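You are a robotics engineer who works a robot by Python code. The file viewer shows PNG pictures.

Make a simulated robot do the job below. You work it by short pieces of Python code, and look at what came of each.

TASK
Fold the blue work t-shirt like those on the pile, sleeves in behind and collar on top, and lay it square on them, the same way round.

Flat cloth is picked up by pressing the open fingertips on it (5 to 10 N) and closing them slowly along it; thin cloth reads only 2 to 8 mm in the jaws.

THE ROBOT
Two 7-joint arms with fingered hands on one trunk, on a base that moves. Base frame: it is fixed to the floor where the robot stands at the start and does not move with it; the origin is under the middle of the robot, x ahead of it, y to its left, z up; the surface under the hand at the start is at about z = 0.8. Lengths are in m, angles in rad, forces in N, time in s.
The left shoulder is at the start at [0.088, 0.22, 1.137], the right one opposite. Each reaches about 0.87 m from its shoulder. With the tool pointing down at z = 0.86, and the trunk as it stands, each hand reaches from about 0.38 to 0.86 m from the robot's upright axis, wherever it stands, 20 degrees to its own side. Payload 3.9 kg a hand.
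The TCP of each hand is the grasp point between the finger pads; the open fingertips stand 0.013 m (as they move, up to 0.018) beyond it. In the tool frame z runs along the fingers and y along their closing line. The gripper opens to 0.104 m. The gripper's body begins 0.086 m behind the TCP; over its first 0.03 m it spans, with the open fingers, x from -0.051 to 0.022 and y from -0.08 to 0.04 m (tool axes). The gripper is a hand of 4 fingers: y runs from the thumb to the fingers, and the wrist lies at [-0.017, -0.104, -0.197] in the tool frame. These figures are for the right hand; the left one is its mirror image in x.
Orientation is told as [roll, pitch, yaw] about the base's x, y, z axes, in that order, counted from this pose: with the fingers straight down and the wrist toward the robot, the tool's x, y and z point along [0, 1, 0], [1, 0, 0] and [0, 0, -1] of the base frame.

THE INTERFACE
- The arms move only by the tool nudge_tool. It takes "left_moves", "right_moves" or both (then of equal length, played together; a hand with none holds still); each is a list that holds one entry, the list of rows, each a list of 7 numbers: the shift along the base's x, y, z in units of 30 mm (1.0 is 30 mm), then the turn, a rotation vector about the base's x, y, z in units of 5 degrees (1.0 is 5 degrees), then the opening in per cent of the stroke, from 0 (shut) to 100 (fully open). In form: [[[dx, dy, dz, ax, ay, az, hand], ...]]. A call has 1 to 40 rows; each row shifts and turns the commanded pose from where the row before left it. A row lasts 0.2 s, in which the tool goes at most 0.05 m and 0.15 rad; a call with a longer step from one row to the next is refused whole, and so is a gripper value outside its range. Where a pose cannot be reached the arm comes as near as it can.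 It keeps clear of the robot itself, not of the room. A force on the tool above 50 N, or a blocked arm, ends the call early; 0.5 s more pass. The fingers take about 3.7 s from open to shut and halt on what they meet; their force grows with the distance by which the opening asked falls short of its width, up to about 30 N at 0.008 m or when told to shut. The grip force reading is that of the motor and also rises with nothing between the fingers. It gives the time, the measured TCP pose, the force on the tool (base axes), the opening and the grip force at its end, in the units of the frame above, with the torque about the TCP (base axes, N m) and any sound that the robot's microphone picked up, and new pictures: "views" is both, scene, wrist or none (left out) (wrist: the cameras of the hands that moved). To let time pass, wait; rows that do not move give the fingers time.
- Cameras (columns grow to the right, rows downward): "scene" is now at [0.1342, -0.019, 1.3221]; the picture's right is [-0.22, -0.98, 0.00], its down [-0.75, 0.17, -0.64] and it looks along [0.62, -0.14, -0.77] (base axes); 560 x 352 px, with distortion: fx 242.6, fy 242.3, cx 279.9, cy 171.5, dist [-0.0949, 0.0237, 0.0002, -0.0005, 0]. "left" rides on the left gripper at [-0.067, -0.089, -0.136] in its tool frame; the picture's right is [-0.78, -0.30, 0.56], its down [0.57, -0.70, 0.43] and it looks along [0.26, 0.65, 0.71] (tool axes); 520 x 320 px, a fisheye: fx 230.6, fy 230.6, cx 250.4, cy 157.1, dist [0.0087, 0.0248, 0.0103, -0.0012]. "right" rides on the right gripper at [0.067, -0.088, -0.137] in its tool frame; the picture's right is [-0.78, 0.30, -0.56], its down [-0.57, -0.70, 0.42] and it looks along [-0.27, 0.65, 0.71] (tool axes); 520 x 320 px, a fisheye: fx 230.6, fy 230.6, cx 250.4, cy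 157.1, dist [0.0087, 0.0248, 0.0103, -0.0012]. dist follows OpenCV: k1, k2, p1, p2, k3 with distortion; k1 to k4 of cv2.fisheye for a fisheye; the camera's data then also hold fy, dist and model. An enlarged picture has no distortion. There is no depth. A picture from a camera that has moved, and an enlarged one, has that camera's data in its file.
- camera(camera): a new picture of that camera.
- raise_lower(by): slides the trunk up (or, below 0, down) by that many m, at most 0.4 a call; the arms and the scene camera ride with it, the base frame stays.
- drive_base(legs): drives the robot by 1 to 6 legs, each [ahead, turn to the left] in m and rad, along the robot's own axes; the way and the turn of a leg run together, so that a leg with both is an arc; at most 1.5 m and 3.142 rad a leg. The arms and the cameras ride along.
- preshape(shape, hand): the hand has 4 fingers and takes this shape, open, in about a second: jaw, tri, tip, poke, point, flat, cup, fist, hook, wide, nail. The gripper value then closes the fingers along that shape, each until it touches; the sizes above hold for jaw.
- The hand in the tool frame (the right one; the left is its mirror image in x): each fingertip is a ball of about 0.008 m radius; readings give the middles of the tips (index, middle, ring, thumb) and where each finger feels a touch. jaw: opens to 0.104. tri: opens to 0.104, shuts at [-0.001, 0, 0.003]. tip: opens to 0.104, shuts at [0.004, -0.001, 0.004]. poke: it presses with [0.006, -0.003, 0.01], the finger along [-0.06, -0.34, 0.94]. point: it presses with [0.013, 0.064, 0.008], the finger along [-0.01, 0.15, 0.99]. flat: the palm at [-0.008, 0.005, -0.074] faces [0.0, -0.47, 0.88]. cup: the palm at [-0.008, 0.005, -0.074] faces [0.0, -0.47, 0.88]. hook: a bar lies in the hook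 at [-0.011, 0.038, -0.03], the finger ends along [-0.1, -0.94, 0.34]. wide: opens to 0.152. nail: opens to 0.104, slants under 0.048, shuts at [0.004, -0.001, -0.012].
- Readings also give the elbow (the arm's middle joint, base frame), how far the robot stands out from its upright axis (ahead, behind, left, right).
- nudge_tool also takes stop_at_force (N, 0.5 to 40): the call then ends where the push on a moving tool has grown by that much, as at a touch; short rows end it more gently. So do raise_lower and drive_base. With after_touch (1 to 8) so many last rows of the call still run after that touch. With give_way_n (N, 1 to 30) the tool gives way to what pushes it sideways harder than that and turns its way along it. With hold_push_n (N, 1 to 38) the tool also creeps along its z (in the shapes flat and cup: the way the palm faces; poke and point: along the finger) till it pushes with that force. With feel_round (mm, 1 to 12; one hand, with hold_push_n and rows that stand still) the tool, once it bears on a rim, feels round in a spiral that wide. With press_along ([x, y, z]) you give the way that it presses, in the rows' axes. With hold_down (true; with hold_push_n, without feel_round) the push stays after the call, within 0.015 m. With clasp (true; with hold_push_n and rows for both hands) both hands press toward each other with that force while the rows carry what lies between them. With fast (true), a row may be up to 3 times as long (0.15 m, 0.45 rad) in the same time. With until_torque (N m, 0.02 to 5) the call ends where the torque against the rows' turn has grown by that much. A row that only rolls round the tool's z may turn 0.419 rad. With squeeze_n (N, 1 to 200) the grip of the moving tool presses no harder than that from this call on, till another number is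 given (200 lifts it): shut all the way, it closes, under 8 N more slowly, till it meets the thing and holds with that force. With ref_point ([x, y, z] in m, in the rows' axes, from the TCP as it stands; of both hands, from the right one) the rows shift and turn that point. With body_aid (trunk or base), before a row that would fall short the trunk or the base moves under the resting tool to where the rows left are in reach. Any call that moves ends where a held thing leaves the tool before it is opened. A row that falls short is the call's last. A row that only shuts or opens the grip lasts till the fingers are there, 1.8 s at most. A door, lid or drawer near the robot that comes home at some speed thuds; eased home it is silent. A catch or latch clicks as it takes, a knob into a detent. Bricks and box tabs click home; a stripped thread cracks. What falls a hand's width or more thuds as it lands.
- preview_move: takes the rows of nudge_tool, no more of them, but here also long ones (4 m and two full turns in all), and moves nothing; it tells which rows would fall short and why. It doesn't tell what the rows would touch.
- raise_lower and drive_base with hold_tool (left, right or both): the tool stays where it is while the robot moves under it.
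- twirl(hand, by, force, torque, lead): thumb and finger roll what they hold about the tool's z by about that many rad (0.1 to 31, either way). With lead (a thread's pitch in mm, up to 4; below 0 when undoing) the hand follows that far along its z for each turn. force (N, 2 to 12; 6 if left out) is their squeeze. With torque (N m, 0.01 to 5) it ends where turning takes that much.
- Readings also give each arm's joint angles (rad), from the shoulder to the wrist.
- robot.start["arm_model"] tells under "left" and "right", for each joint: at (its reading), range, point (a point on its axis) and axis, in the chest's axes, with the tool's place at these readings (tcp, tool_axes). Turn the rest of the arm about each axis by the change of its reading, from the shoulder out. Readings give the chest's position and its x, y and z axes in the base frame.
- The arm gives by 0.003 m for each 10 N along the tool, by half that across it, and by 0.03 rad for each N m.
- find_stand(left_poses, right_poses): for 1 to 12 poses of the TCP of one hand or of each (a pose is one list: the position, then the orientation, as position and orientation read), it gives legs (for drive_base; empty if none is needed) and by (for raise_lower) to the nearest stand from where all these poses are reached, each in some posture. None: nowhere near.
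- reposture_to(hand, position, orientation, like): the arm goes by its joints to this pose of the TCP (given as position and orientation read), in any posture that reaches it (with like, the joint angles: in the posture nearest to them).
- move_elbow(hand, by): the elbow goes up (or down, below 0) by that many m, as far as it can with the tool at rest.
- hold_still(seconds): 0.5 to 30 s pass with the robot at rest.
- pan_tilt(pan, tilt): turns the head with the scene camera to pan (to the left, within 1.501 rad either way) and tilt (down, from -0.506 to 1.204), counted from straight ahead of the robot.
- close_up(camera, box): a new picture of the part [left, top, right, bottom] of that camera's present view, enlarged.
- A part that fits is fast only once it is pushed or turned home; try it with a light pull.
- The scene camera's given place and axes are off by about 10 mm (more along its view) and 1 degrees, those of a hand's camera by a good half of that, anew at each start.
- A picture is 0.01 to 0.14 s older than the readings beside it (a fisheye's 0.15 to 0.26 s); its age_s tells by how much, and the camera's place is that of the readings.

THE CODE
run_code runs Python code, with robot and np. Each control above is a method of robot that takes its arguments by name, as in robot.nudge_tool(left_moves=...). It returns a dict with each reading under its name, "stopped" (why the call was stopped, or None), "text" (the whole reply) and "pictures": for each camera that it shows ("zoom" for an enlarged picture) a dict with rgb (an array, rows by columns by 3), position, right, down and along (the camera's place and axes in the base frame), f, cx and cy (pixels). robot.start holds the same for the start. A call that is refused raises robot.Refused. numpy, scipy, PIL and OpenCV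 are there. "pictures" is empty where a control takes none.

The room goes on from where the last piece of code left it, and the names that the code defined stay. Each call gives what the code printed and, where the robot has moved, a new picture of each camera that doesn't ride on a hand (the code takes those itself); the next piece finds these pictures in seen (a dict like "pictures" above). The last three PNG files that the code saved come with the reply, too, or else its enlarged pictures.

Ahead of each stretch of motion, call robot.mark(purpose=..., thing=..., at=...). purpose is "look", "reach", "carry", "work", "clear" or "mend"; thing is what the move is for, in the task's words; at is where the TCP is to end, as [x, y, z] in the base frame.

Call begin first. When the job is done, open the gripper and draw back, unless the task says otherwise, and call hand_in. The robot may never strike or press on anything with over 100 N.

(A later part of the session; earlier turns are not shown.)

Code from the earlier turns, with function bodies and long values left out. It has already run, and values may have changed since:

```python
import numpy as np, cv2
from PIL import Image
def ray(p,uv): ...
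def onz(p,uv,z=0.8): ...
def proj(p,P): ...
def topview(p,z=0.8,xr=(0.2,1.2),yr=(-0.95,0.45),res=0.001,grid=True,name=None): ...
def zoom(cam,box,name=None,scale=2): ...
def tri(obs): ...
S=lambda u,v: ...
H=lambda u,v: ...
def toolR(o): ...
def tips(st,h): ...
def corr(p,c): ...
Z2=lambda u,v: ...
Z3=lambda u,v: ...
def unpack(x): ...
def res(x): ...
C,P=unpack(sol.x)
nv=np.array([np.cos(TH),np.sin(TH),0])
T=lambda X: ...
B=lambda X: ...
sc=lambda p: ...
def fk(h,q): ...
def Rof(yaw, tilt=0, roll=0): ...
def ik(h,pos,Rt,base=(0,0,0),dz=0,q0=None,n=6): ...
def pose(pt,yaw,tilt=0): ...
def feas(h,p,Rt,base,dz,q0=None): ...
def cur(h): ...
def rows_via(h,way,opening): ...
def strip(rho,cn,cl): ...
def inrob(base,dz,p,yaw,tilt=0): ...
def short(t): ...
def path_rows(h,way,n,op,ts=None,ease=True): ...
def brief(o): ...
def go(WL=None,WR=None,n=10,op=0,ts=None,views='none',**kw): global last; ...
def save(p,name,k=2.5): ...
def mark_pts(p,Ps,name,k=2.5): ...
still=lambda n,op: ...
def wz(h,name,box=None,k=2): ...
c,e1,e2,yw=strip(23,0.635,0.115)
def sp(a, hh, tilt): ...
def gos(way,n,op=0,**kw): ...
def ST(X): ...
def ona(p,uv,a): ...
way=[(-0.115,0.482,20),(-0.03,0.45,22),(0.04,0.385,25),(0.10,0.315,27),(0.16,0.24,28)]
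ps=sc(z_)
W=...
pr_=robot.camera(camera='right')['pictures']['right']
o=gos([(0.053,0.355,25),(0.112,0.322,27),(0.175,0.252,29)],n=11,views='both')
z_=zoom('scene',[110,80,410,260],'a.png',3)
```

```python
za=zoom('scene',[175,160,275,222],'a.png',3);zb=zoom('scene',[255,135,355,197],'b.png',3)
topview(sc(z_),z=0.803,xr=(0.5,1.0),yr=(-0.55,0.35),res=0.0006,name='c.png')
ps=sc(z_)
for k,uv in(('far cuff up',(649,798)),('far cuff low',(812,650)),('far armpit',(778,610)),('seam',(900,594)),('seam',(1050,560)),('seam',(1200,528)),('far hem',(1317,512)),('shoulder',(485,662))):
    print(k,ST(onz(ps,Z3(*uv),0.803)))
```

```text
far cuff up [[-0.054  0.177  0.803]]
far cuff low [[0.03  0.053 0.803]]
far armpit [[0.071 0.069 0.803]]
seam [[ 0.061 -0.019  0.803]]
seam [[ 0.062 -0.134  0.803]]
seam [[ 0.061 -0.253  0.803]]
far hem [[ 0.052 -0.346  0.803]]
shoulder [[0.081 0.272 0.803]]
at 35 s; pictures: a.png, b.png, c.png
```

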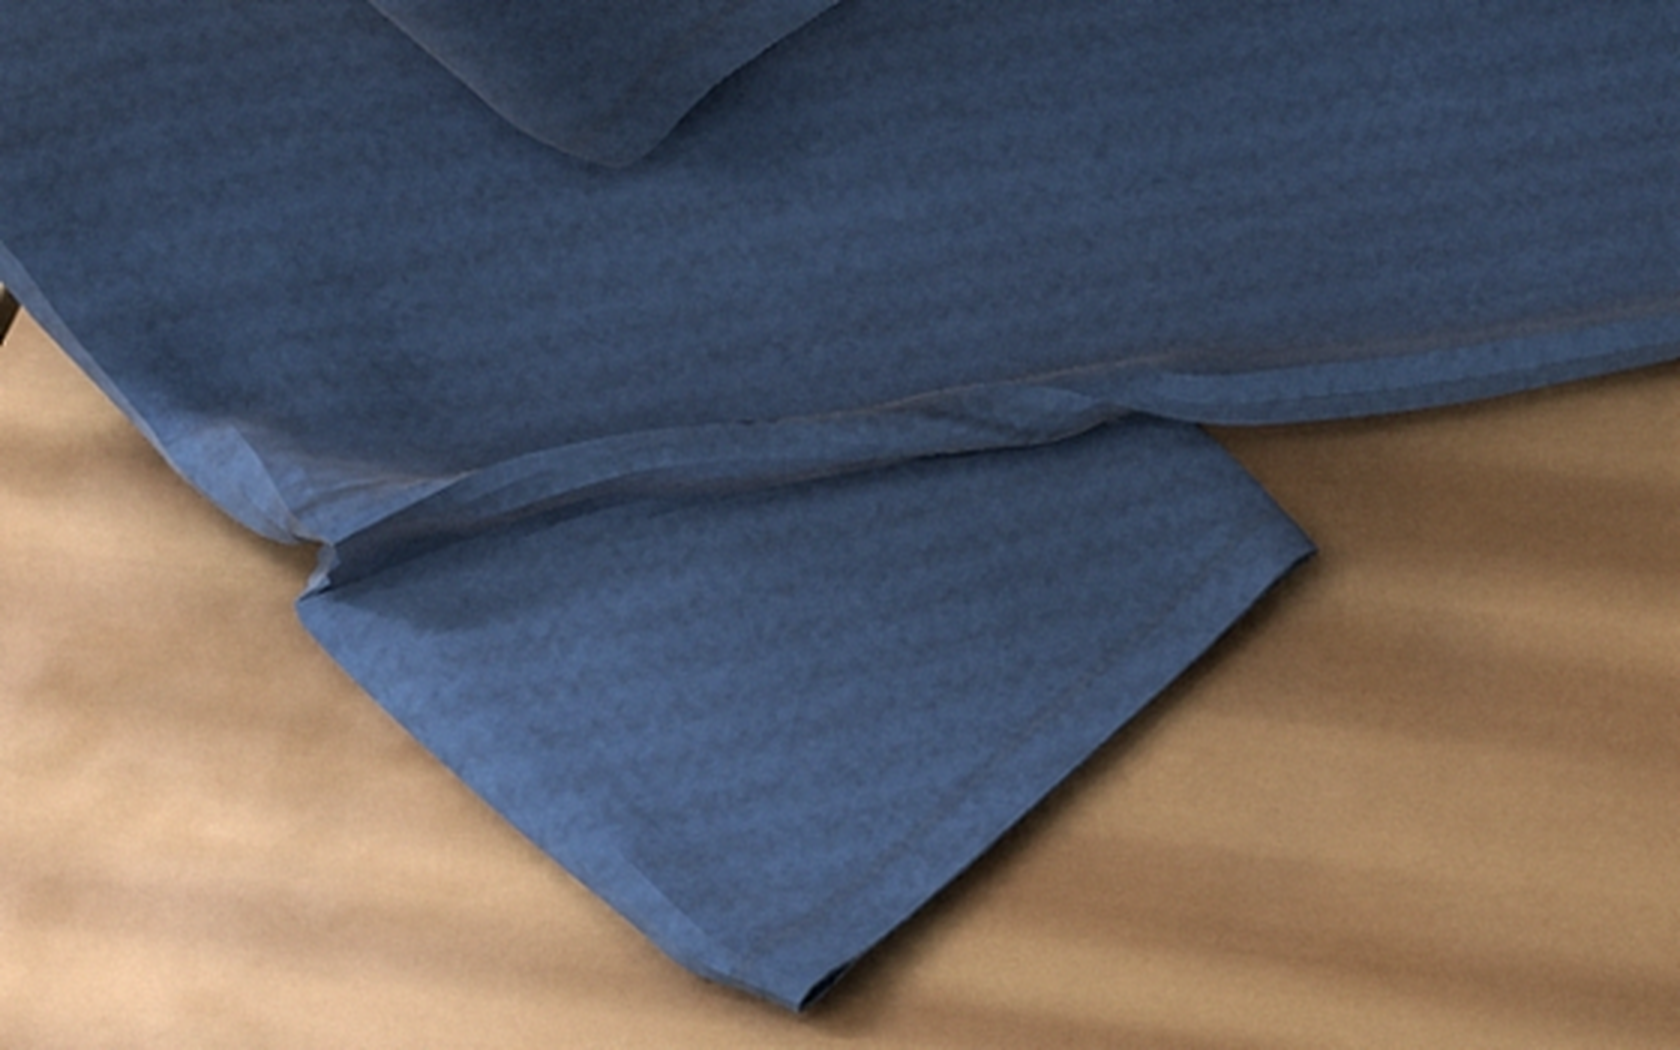

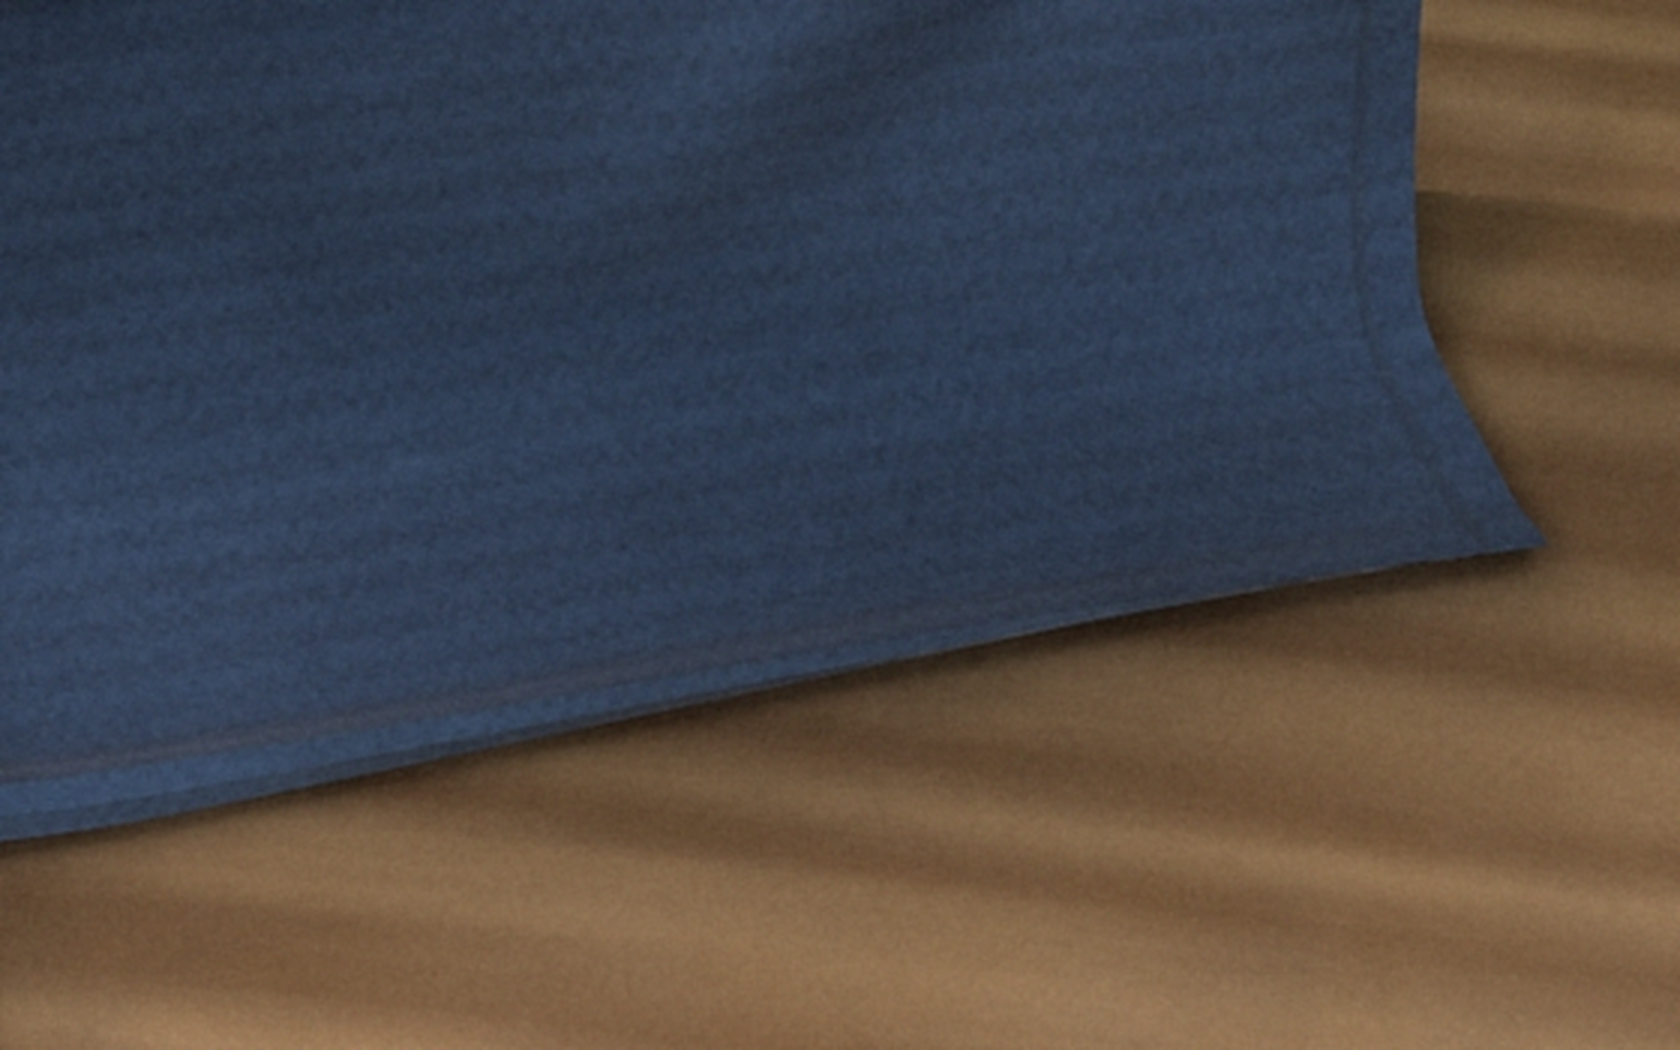

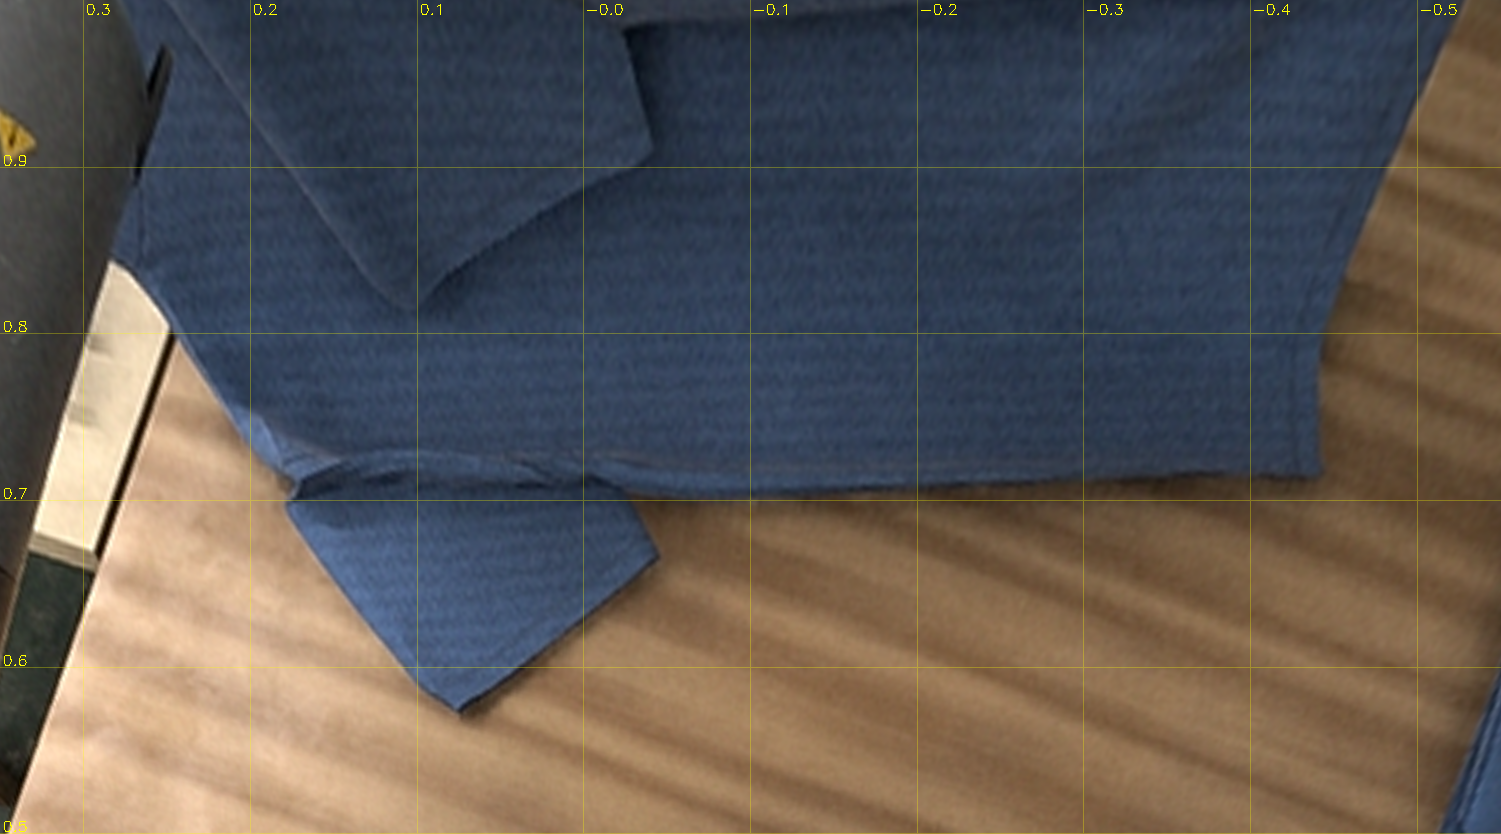

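```python
pr_=corr(o['pictures']['right'],C['r']);pl_=corr(o['pictures']['left'],C['l'])
print('near hem',ST(tri([(ps,Z3(1324,232)),(pr_,H(562,696))])[0]),'armpit',ST(tri([(ps,Z3(735,350)),(pl_,H(1245,348))])[0]),'cuff',ST(tri([(ps,Z3(592,522)),(pl_,H(1085,692))])[0]))
robot.mark(purpose='work',thing='blue work t-shirt: fold the chest over, near side behind',at=[float(v) for v in sp(-0.095,0.015,28)[0][0]])
o=gos([(0.12,0.225,29),(0.07,0.155,29),(0.035,0.095,29)],n=12,views='both')
z_=zoom('scene',[130,110,400,270],'a.png',3);save(o['pictures']['left'],'left.png');save(o['pictures']['right'],'right.png')
```

```text
near hem [[ 0.163 -0.364  0.98 ]] armpit [[0.17  0.064 0.959]] cuff [[0.154 0.188 0.839]]
t 38.0 stopped None
left pos [0.653 0.197 0.905] T [0.552 0.4   0.905] ori [  0.  -29.2   3.9] F [-0.1, -0.4, -0.3] open 0.0046 gf 29.6
right pos [ 0.695 -0.423  0.909] T [ 0.795 -0.172  0.909] ori [ -0.1 -29.    3.5] F [0.2, 0.1, -0.6] open 0.003 gf 30.0
at 38 s; pictures: scene, a.png, left.png, right.png
```

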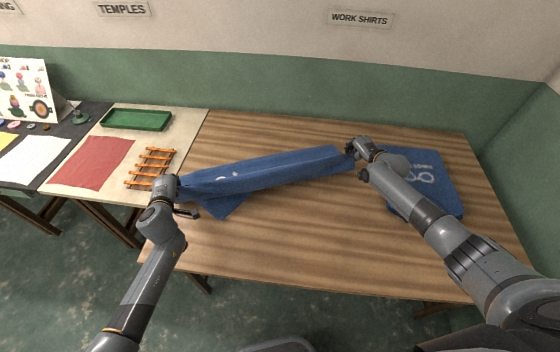

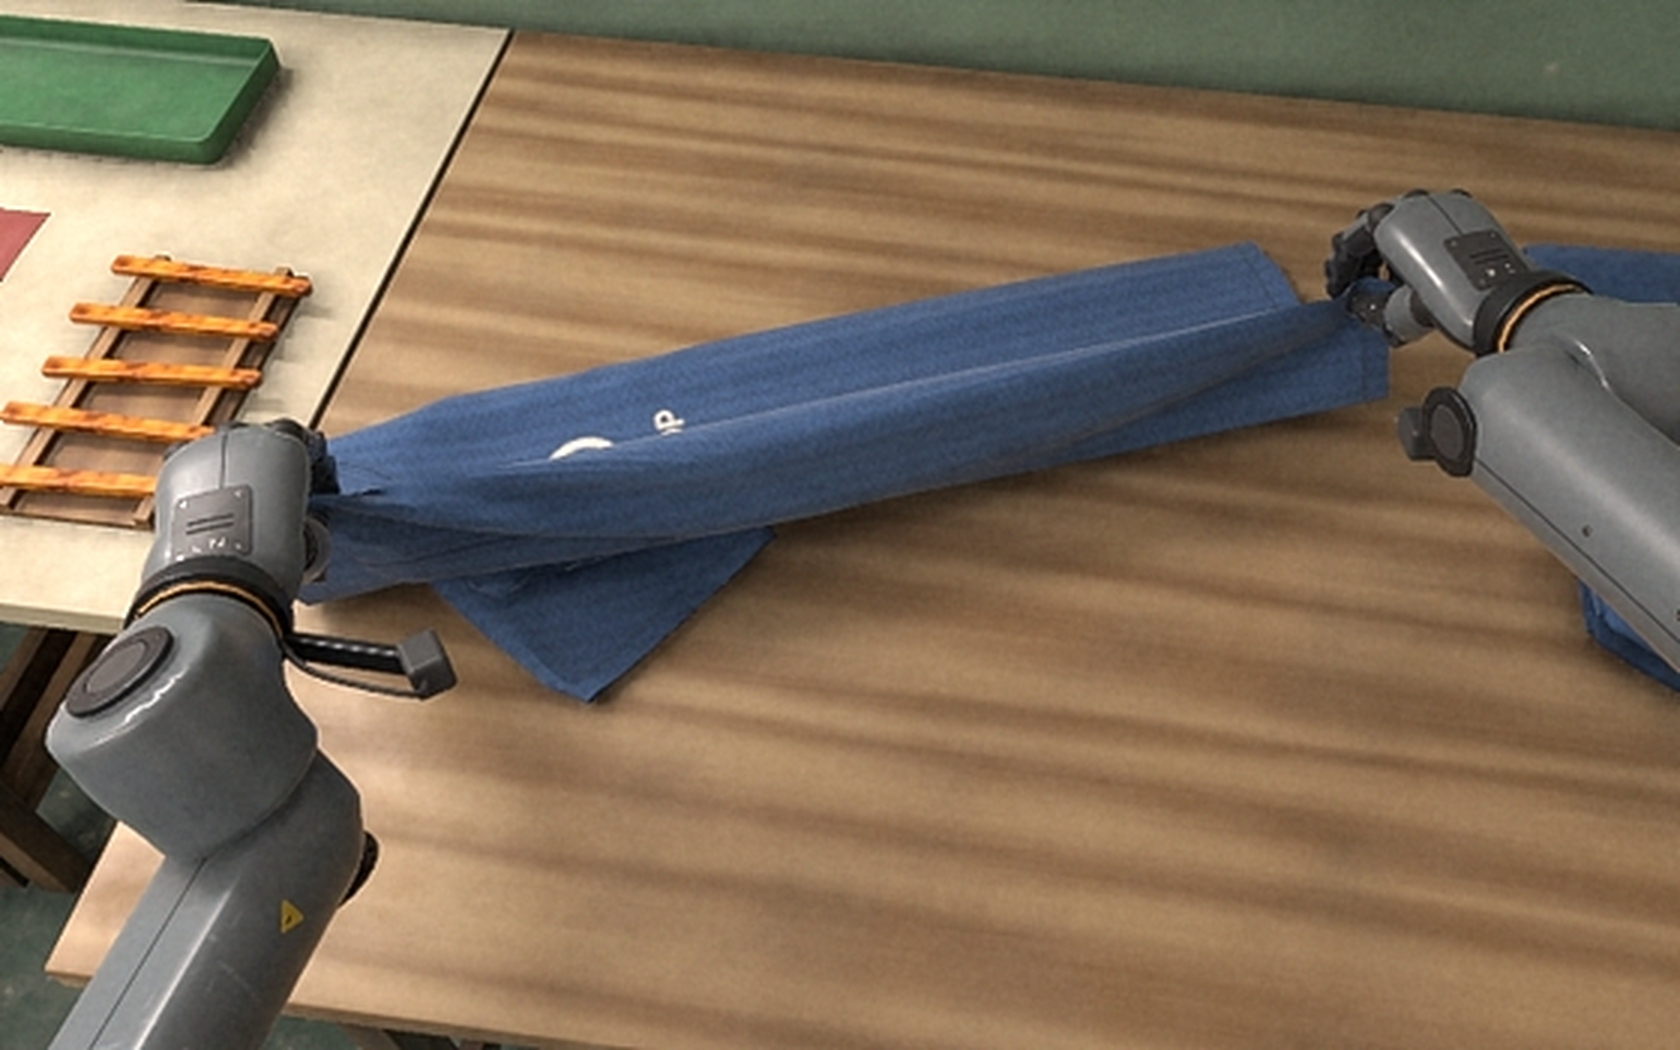

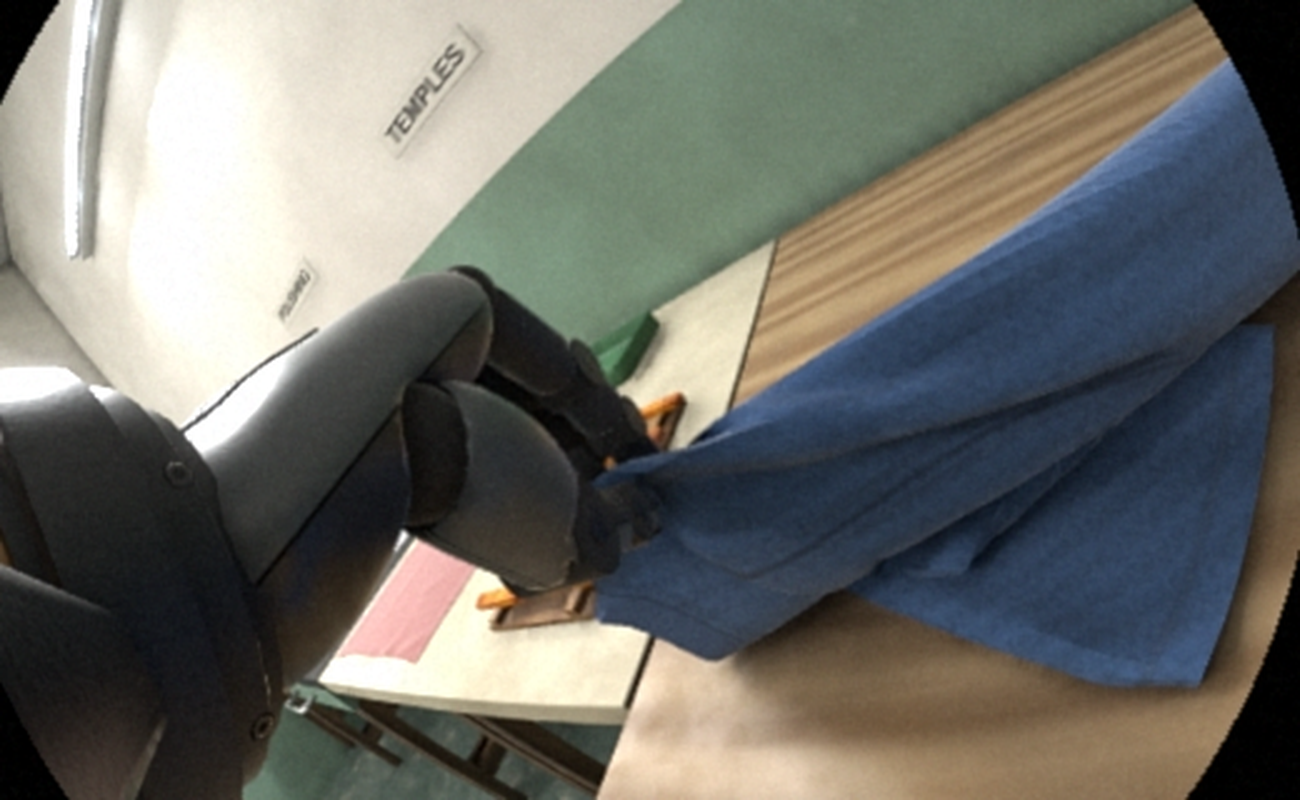

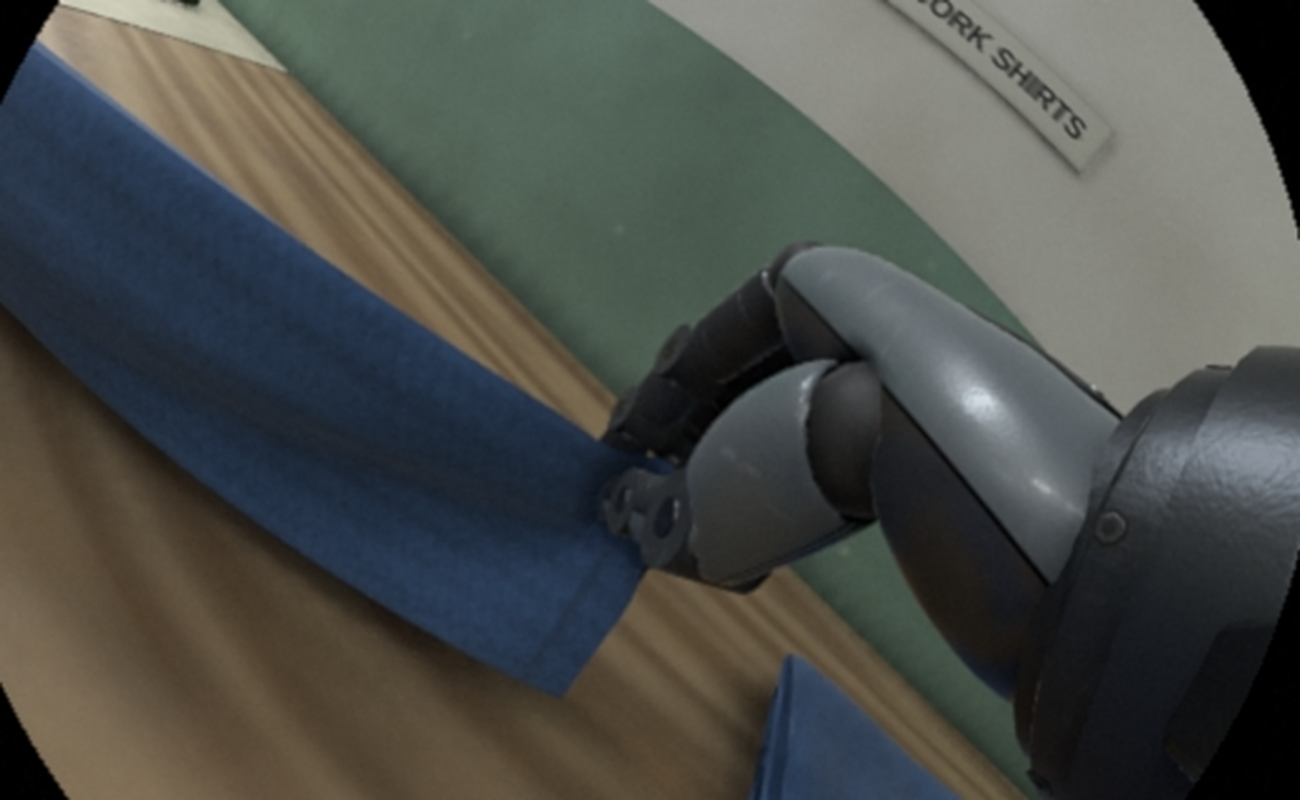

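```python
o=gos([(0.02,0.074,29),(-0.03,0.052,28),(-0.085,0.022,26)],n=10,views='both')
z_=zoom('scene',[130,120,400,280],'a.png',3);save(o['pictures']['right'],'right.png')
def stripview(p,z,name,ar=(-0.2,0.25),br=(-0.45,0.45),res=0.0006):
    As=np.arange(ar[1],ar[0],-res);Bs=np.arange(br[1],br[0],-res);A_,B_=np.meshgrid(As,Bs,indexing='ij')
    X=c+A_.reshape(-1,1)*e1+B_.reshape(-1,1)*e2+[0,0,z]
    uv=proj(p,X).reshape(A_.shape+(2,)).astype(np.float32)
    im=cv2.remap(np.ascontiguousarray(p['rgb']),uv[...,0],uv[...,1],cv2.INTER_CUBIC);ov=im.copy()
    for x in np.arange(np.ceil(ar[0]*20)/20,ar[1],0.05):
        v=int(round((ar[1]-x)/res));cv2.line(ov,(0,v),(im.shape[1],v),(255,255,0),1)
        for I in(im,ov):cv2.putText(I,'%.2f'%x,(2,v-2),0,0.5,(255,255,0),1)
    for y in np.arange(np.ceil(br[0]*20)/20,br[1],0.05):
        u=int(round((br[1]-y)/res));cv2.line(ov,(u,0),(u,im.shape[0]),(255,255,0),1)
        for I in(im,ov):cv2.putText(I,'%.2f'%y,(u+2,14),0,0.5,(255,255,0),1)
    Image.fromarray(cv2.addWeighted(im,0.75,ov,0.25,0)).save(name)
stripview(sc(z_),0.81,'c.png')
```

```text
t 41.3 stopped None
left pos [0.533 0.188 0.832] T [0.442 0.352 0.832] ori [  0. -26.   4.] F [0.0, -0.3, -0.1] open 0.0046 gf 30.1
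right pos [ 0.575 -0.432  0.837] T [ 0.685 -0.22   0.837] ori [  0.2 -26.2   4.1] F [0.4, 0.4, -0.5] open 0.003 gf 29.8
at 41 s; pictures: scene, a.png, right.png, c.png
```

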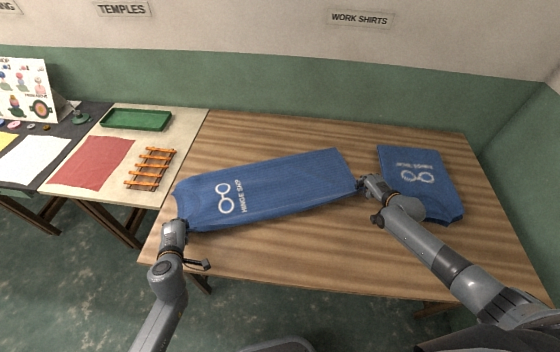

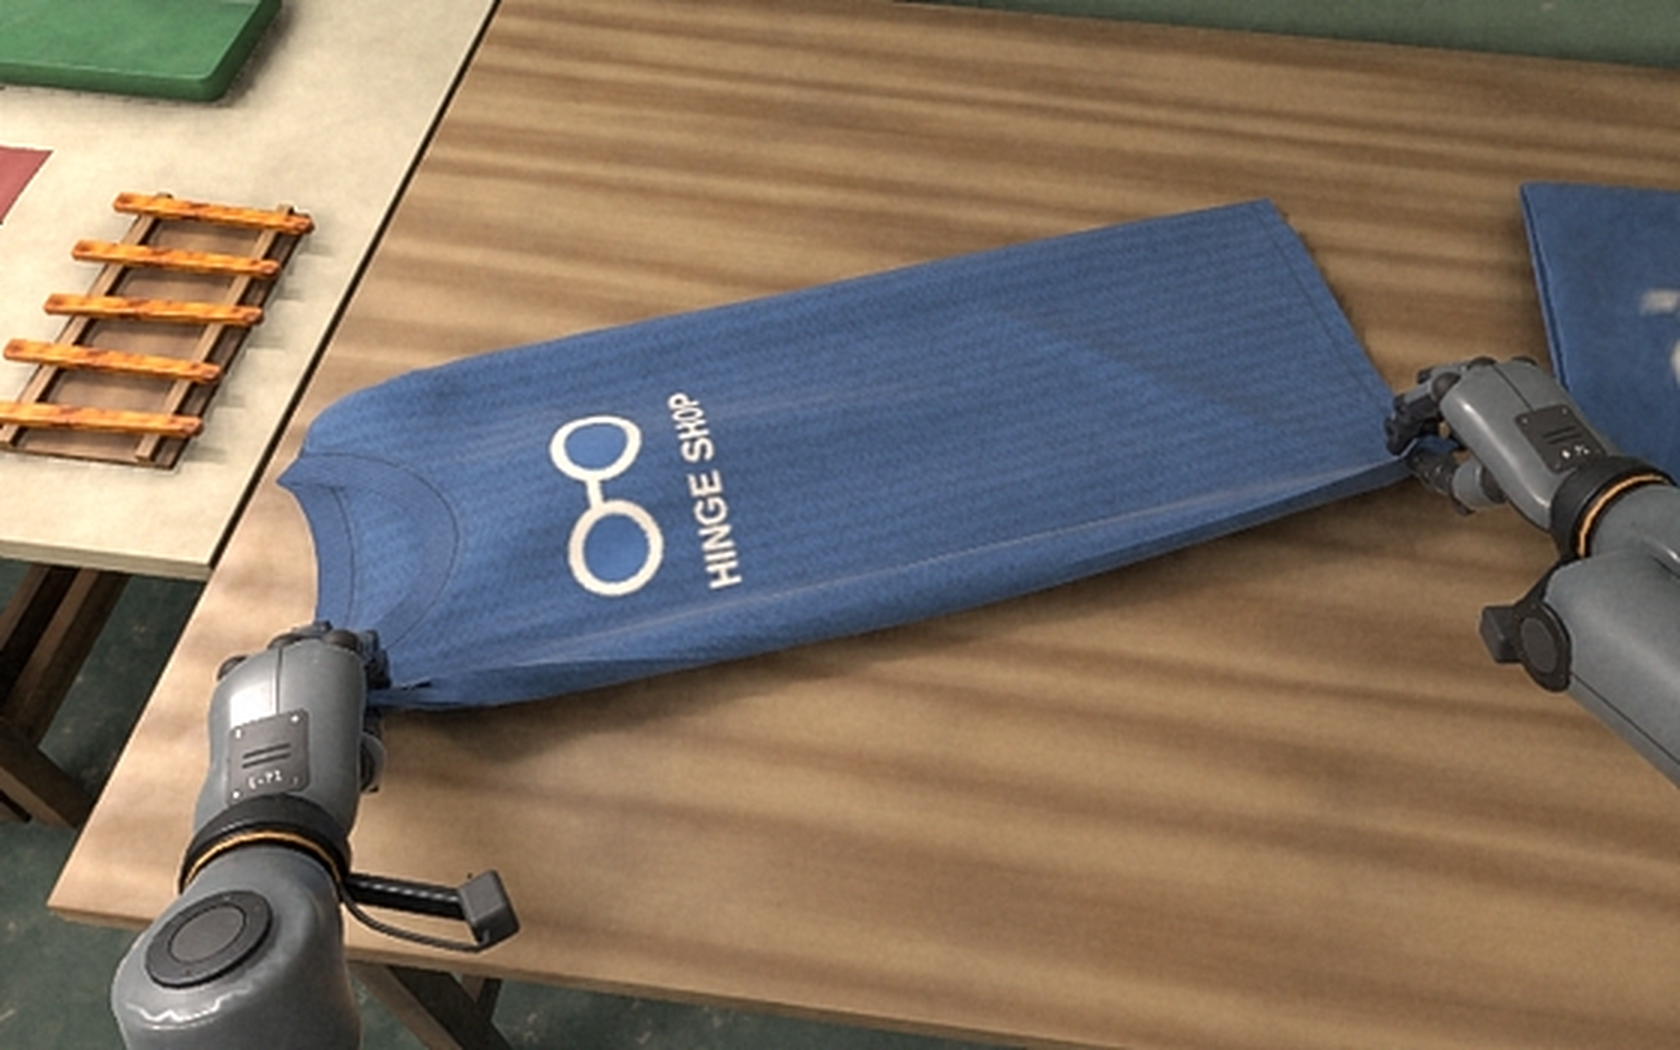

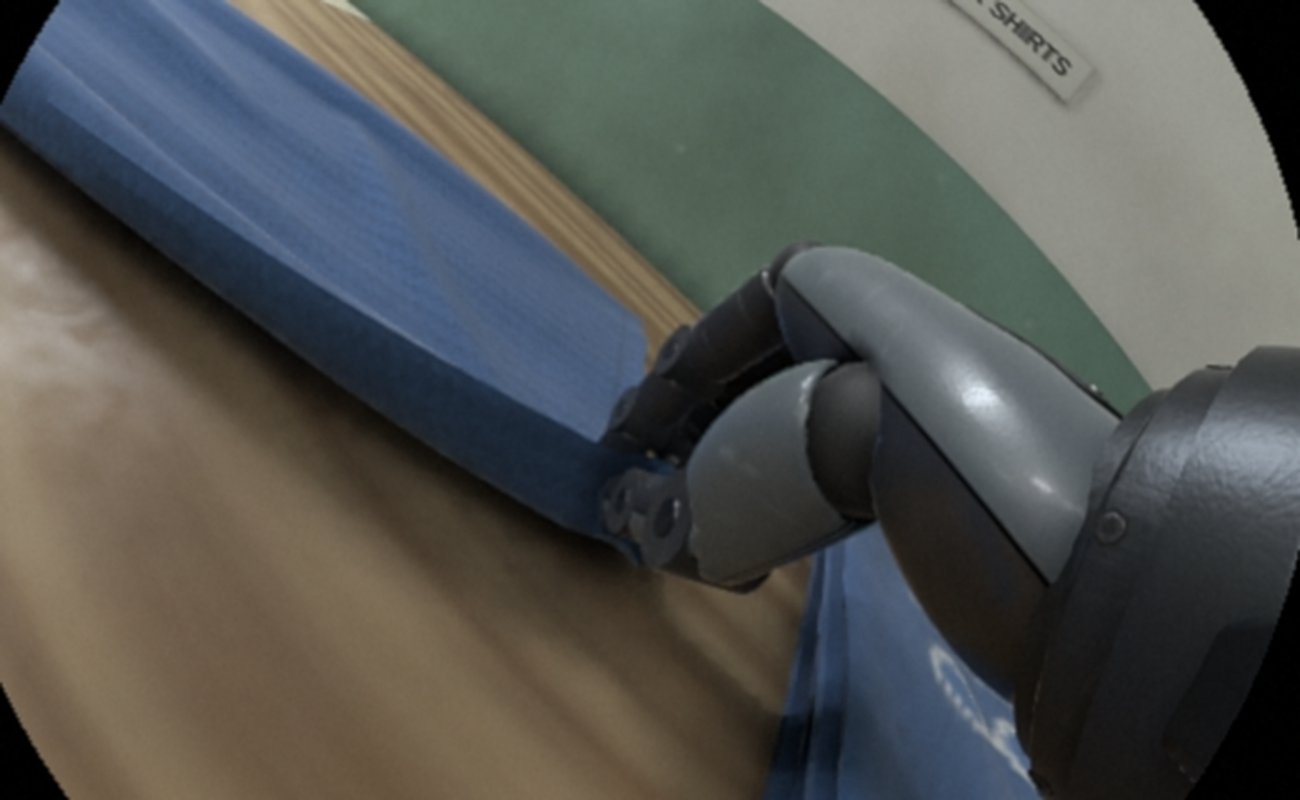

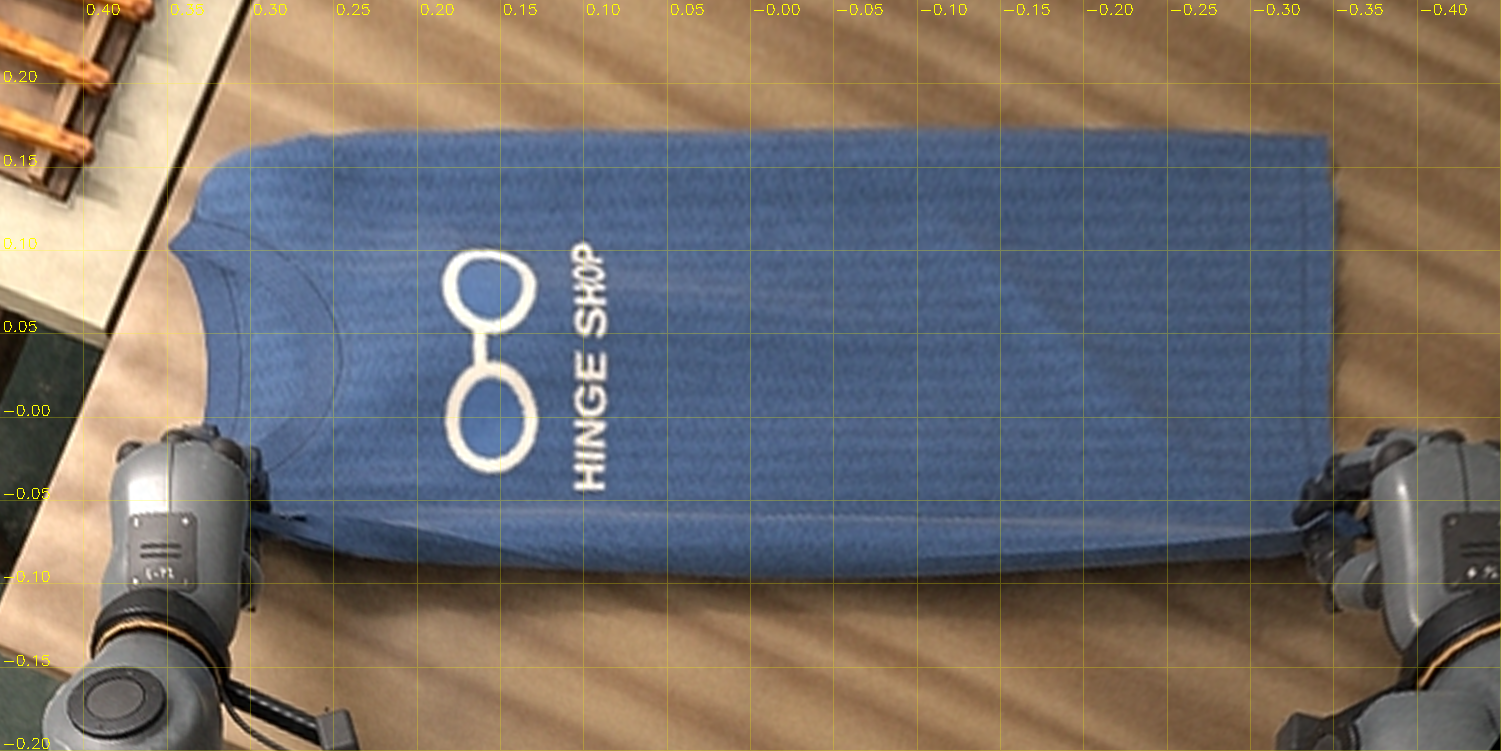

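```python
o=gos([(-0.09,0.013,26)],n=3)
robot.mark(purpose='clear',thing='blue work t-shirt',at=[float(v) for v in sp(-0.12,0.15,10)[0][0]])
last=o=robot.nudge_tool(left_moves=[[[0,0,0,0,0,0,36]]],right_moves=[[[0,0,0,0,0,0,36]]],views='none');brief(o)
o=gos([(-0.118,0.042,26),(-0.125,0.09,18),(-0.11,0.15,8)],n=9,op=(36,55),views='both')
z_=zoom('scene',[130,120,400,280],'a.png',3);save(o['pictures']['right'],'right.png');stripview(sc(z_),0.81,'c.png')
```

```text
t 42.9 stopped None
left pos [0.528 0.189 0.823] T [0.437 0.351 0.823] ori [  0.  -25.9   3.5] F [0.3, -0.5, -0.1] open 0.0046 gf 30.4
right pos [ 0.57  -0.432  0.828] T [ 0.68  -0.221  0.828] ori [ -0.2 -25.8   4. ] F [0.5, 0.5, -0.1] open 0.003 gf 29.9
t 44.6 stopped None
left pos [0.528 0.189 0.823] T [0.437 0.351 0.823] ori [  0.  -25.9   3.5] F [0.0, 0.2, -0.1] open 0.0389 gf 0.0
right pos [ 0.57  -0.432  0.829] T [ 0.68  -0.222  0.829] ori [ -0.2 -25.8   4. ] F [-0.3, -0.3, 2.3] open 0.0366 gf 0.1
  > left_mean force: [0.12, 0.06, -0.07]
  > right_mean force: [0.35, -0.19, 0.58]
  > right_touch: [-, -, -, [0.0034, -0.0305, 0.0127]]
t 46.9 stopped None
left pos [0.508 0.186 0.96 ] T [0.419 0.342 0.96 ] ori [-0.1 -8.   3.8] F [-0.2, 0.5, -0.3] open 0.0554 gf 0.0
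right pos [ 0.551 -0.432  0.964] T [ 0.662 -0.228  0.964] ori [ 0.2 -8.1  3.9] F [0.3, -0.2, 0.0] open 0.0561 gf 0.1
at 47 s; pictures: scene, a.png, right.png, c.png
```

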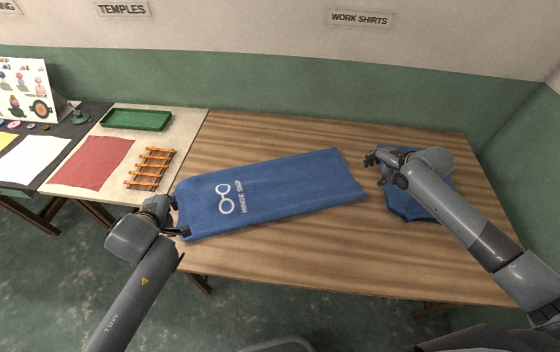

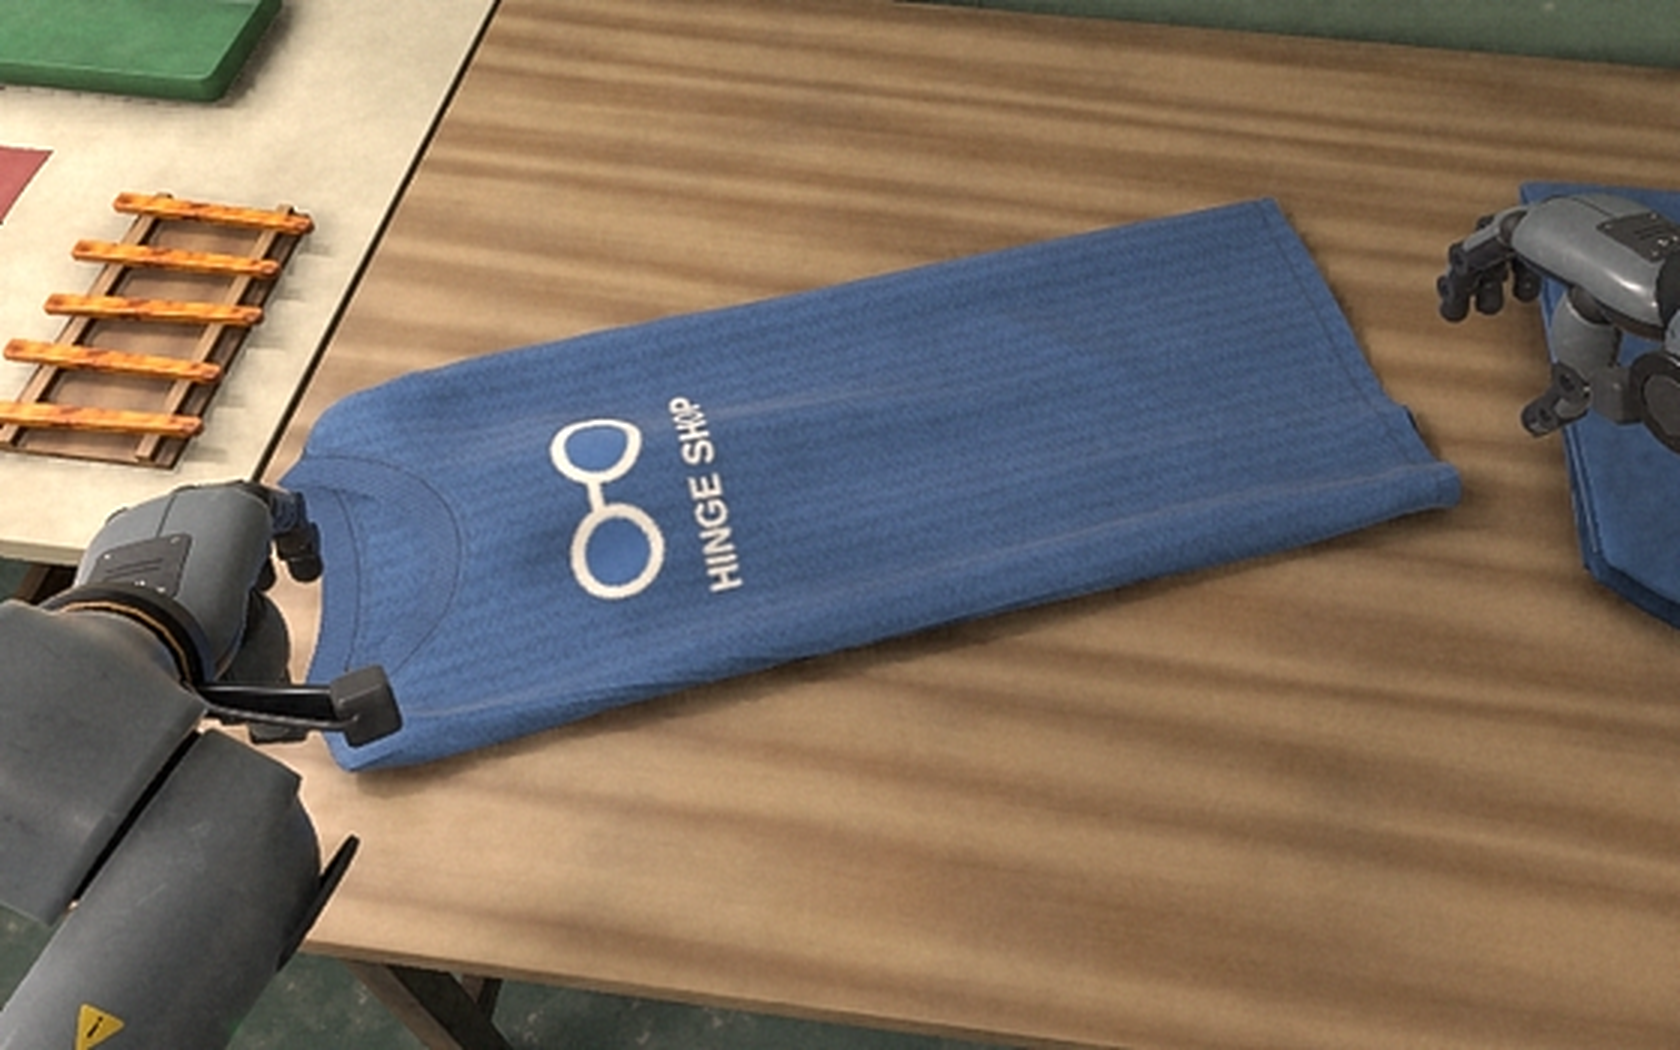

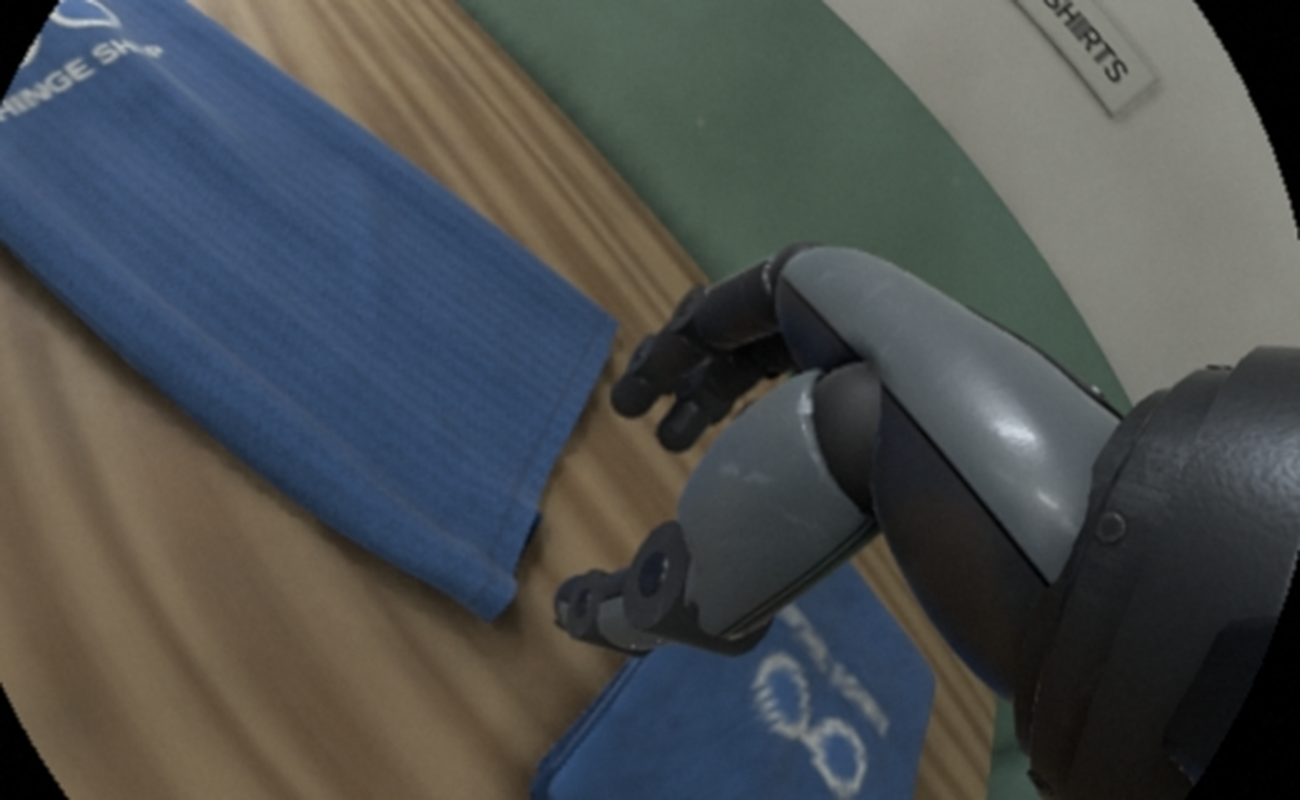

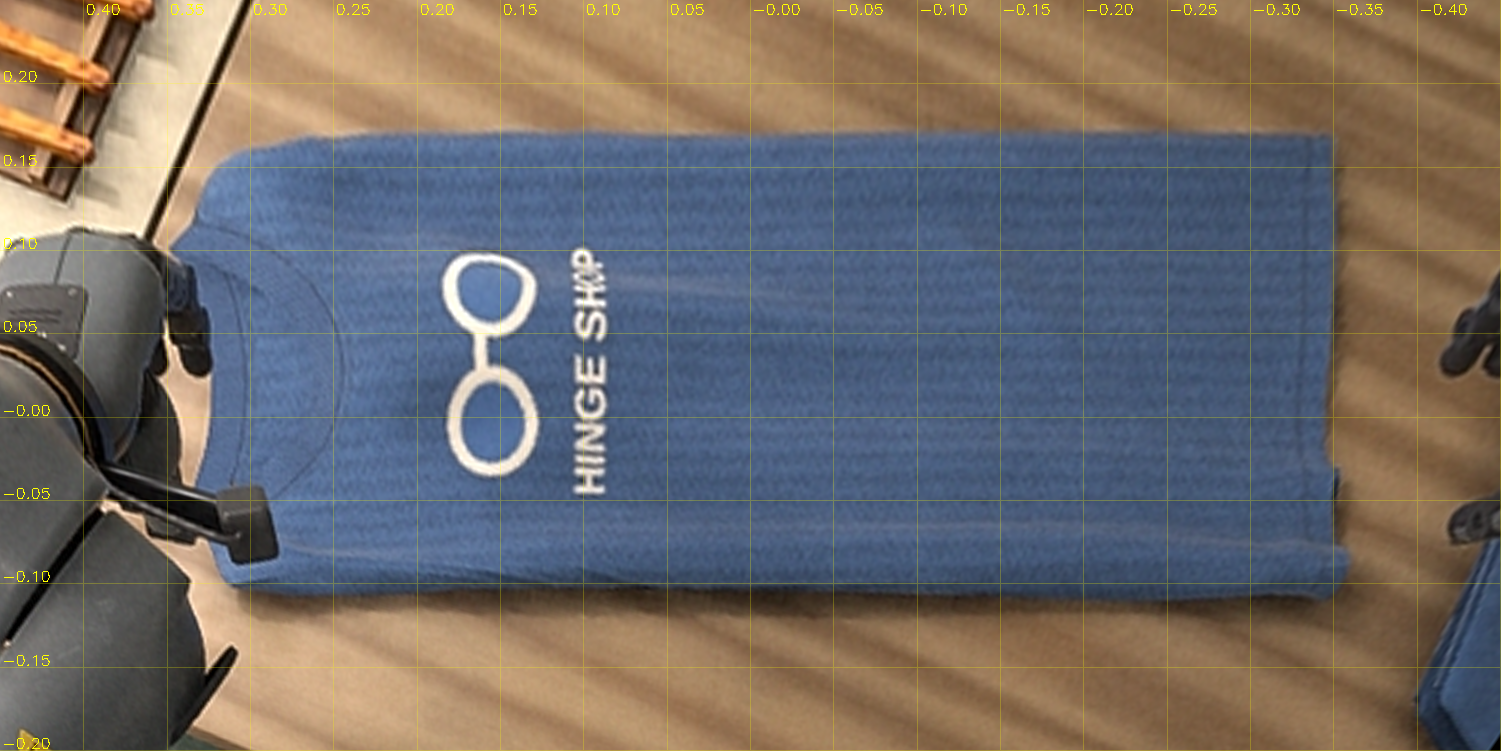

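```python
ps=sc(seen['scene'])
for uv in(S(1640,250),S(1440,465)):
    d=ray(ps,uv)[0];t=(1.15-ps['position']@nv)/(d@nv);print('wall corner',T(ps['position']+t*d))
robot.mark(purpose='look',thing='room between the trunk and the table',at=[float(v) for v in last['left_position']])
last=o=robot.pan_tilt(pan=-0.12,tilt=1.1);print(o['text'])
save(o['pictures']['scene'],'a.png',3)
```

```text
wall corner [ 1.15  -0.991  1.092]
wall corner [ 1.15  -0.985  0.653]
time_s: 48.0
left_position: [0.508, 0.1862, 0.9604]
left_orientation: [-0.002, -0.141, 0.068]
left_ft_force: [0.1, 0.2, -0.2]
left_torque: [0.0, 0.0, -0.03]
left_opening: 0.0554
left_gripper_force: 0.0
left_shape: jaw
left_fingertips: [[-0.0101, 0.0367, 0.0046], [0.0116, 0.0367, 0.0044], [0.0324, 0.0356, 0.001], [0.0, -0.0369, 0.0031]]
left_joint angles: [-0.101, 0.469, -0.531, 2.023, -0.185, -1.084, 0.799]
left_elbow: [0.064, 0.341, 1.1009]
right_position: [0.551, -0.4327, 0.9641]
right_orientation: [0.003, -0.142, 0.068]
right_ft_force: [0.3, -0.2, -0.3]
right_torque: [0.01, 0.01, 0.02]
right_opening: 0.0561
right_gripper_force: 0.0
right_shape: jaw
right_fingertips: [[0.0101, 0.0355, 0.0039], [-0.0107, 0.0371, 0.0037], [-0.0328, 0.0354, -0.0004], [0.0002, -0.0371, 0.0022]]
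right_joint angles: [-0.105, 0.894, -0.133, 1.766, 0.717, -0.716, 0.208]
right_elbow: [0.072, -0.446, 1.18]
trunk travel left (down, up): [-0.819, 0.121]
robot x, y, heading: [-0.0017, -0.0036, -0.003]
stands out: [0.61, 0.24, 0.41, 0.52]
chest position: [0.0003, -0.0002, 1.3661]
chest axes: [[1.0, 0.0, -0.0001], [0.0, 1.0, 0.0001], [0.0001, -0.0001, 1.0]]
head pan, tilt: [-0.122, 1.1]
at 48 s; pictures: scene, a.png
```

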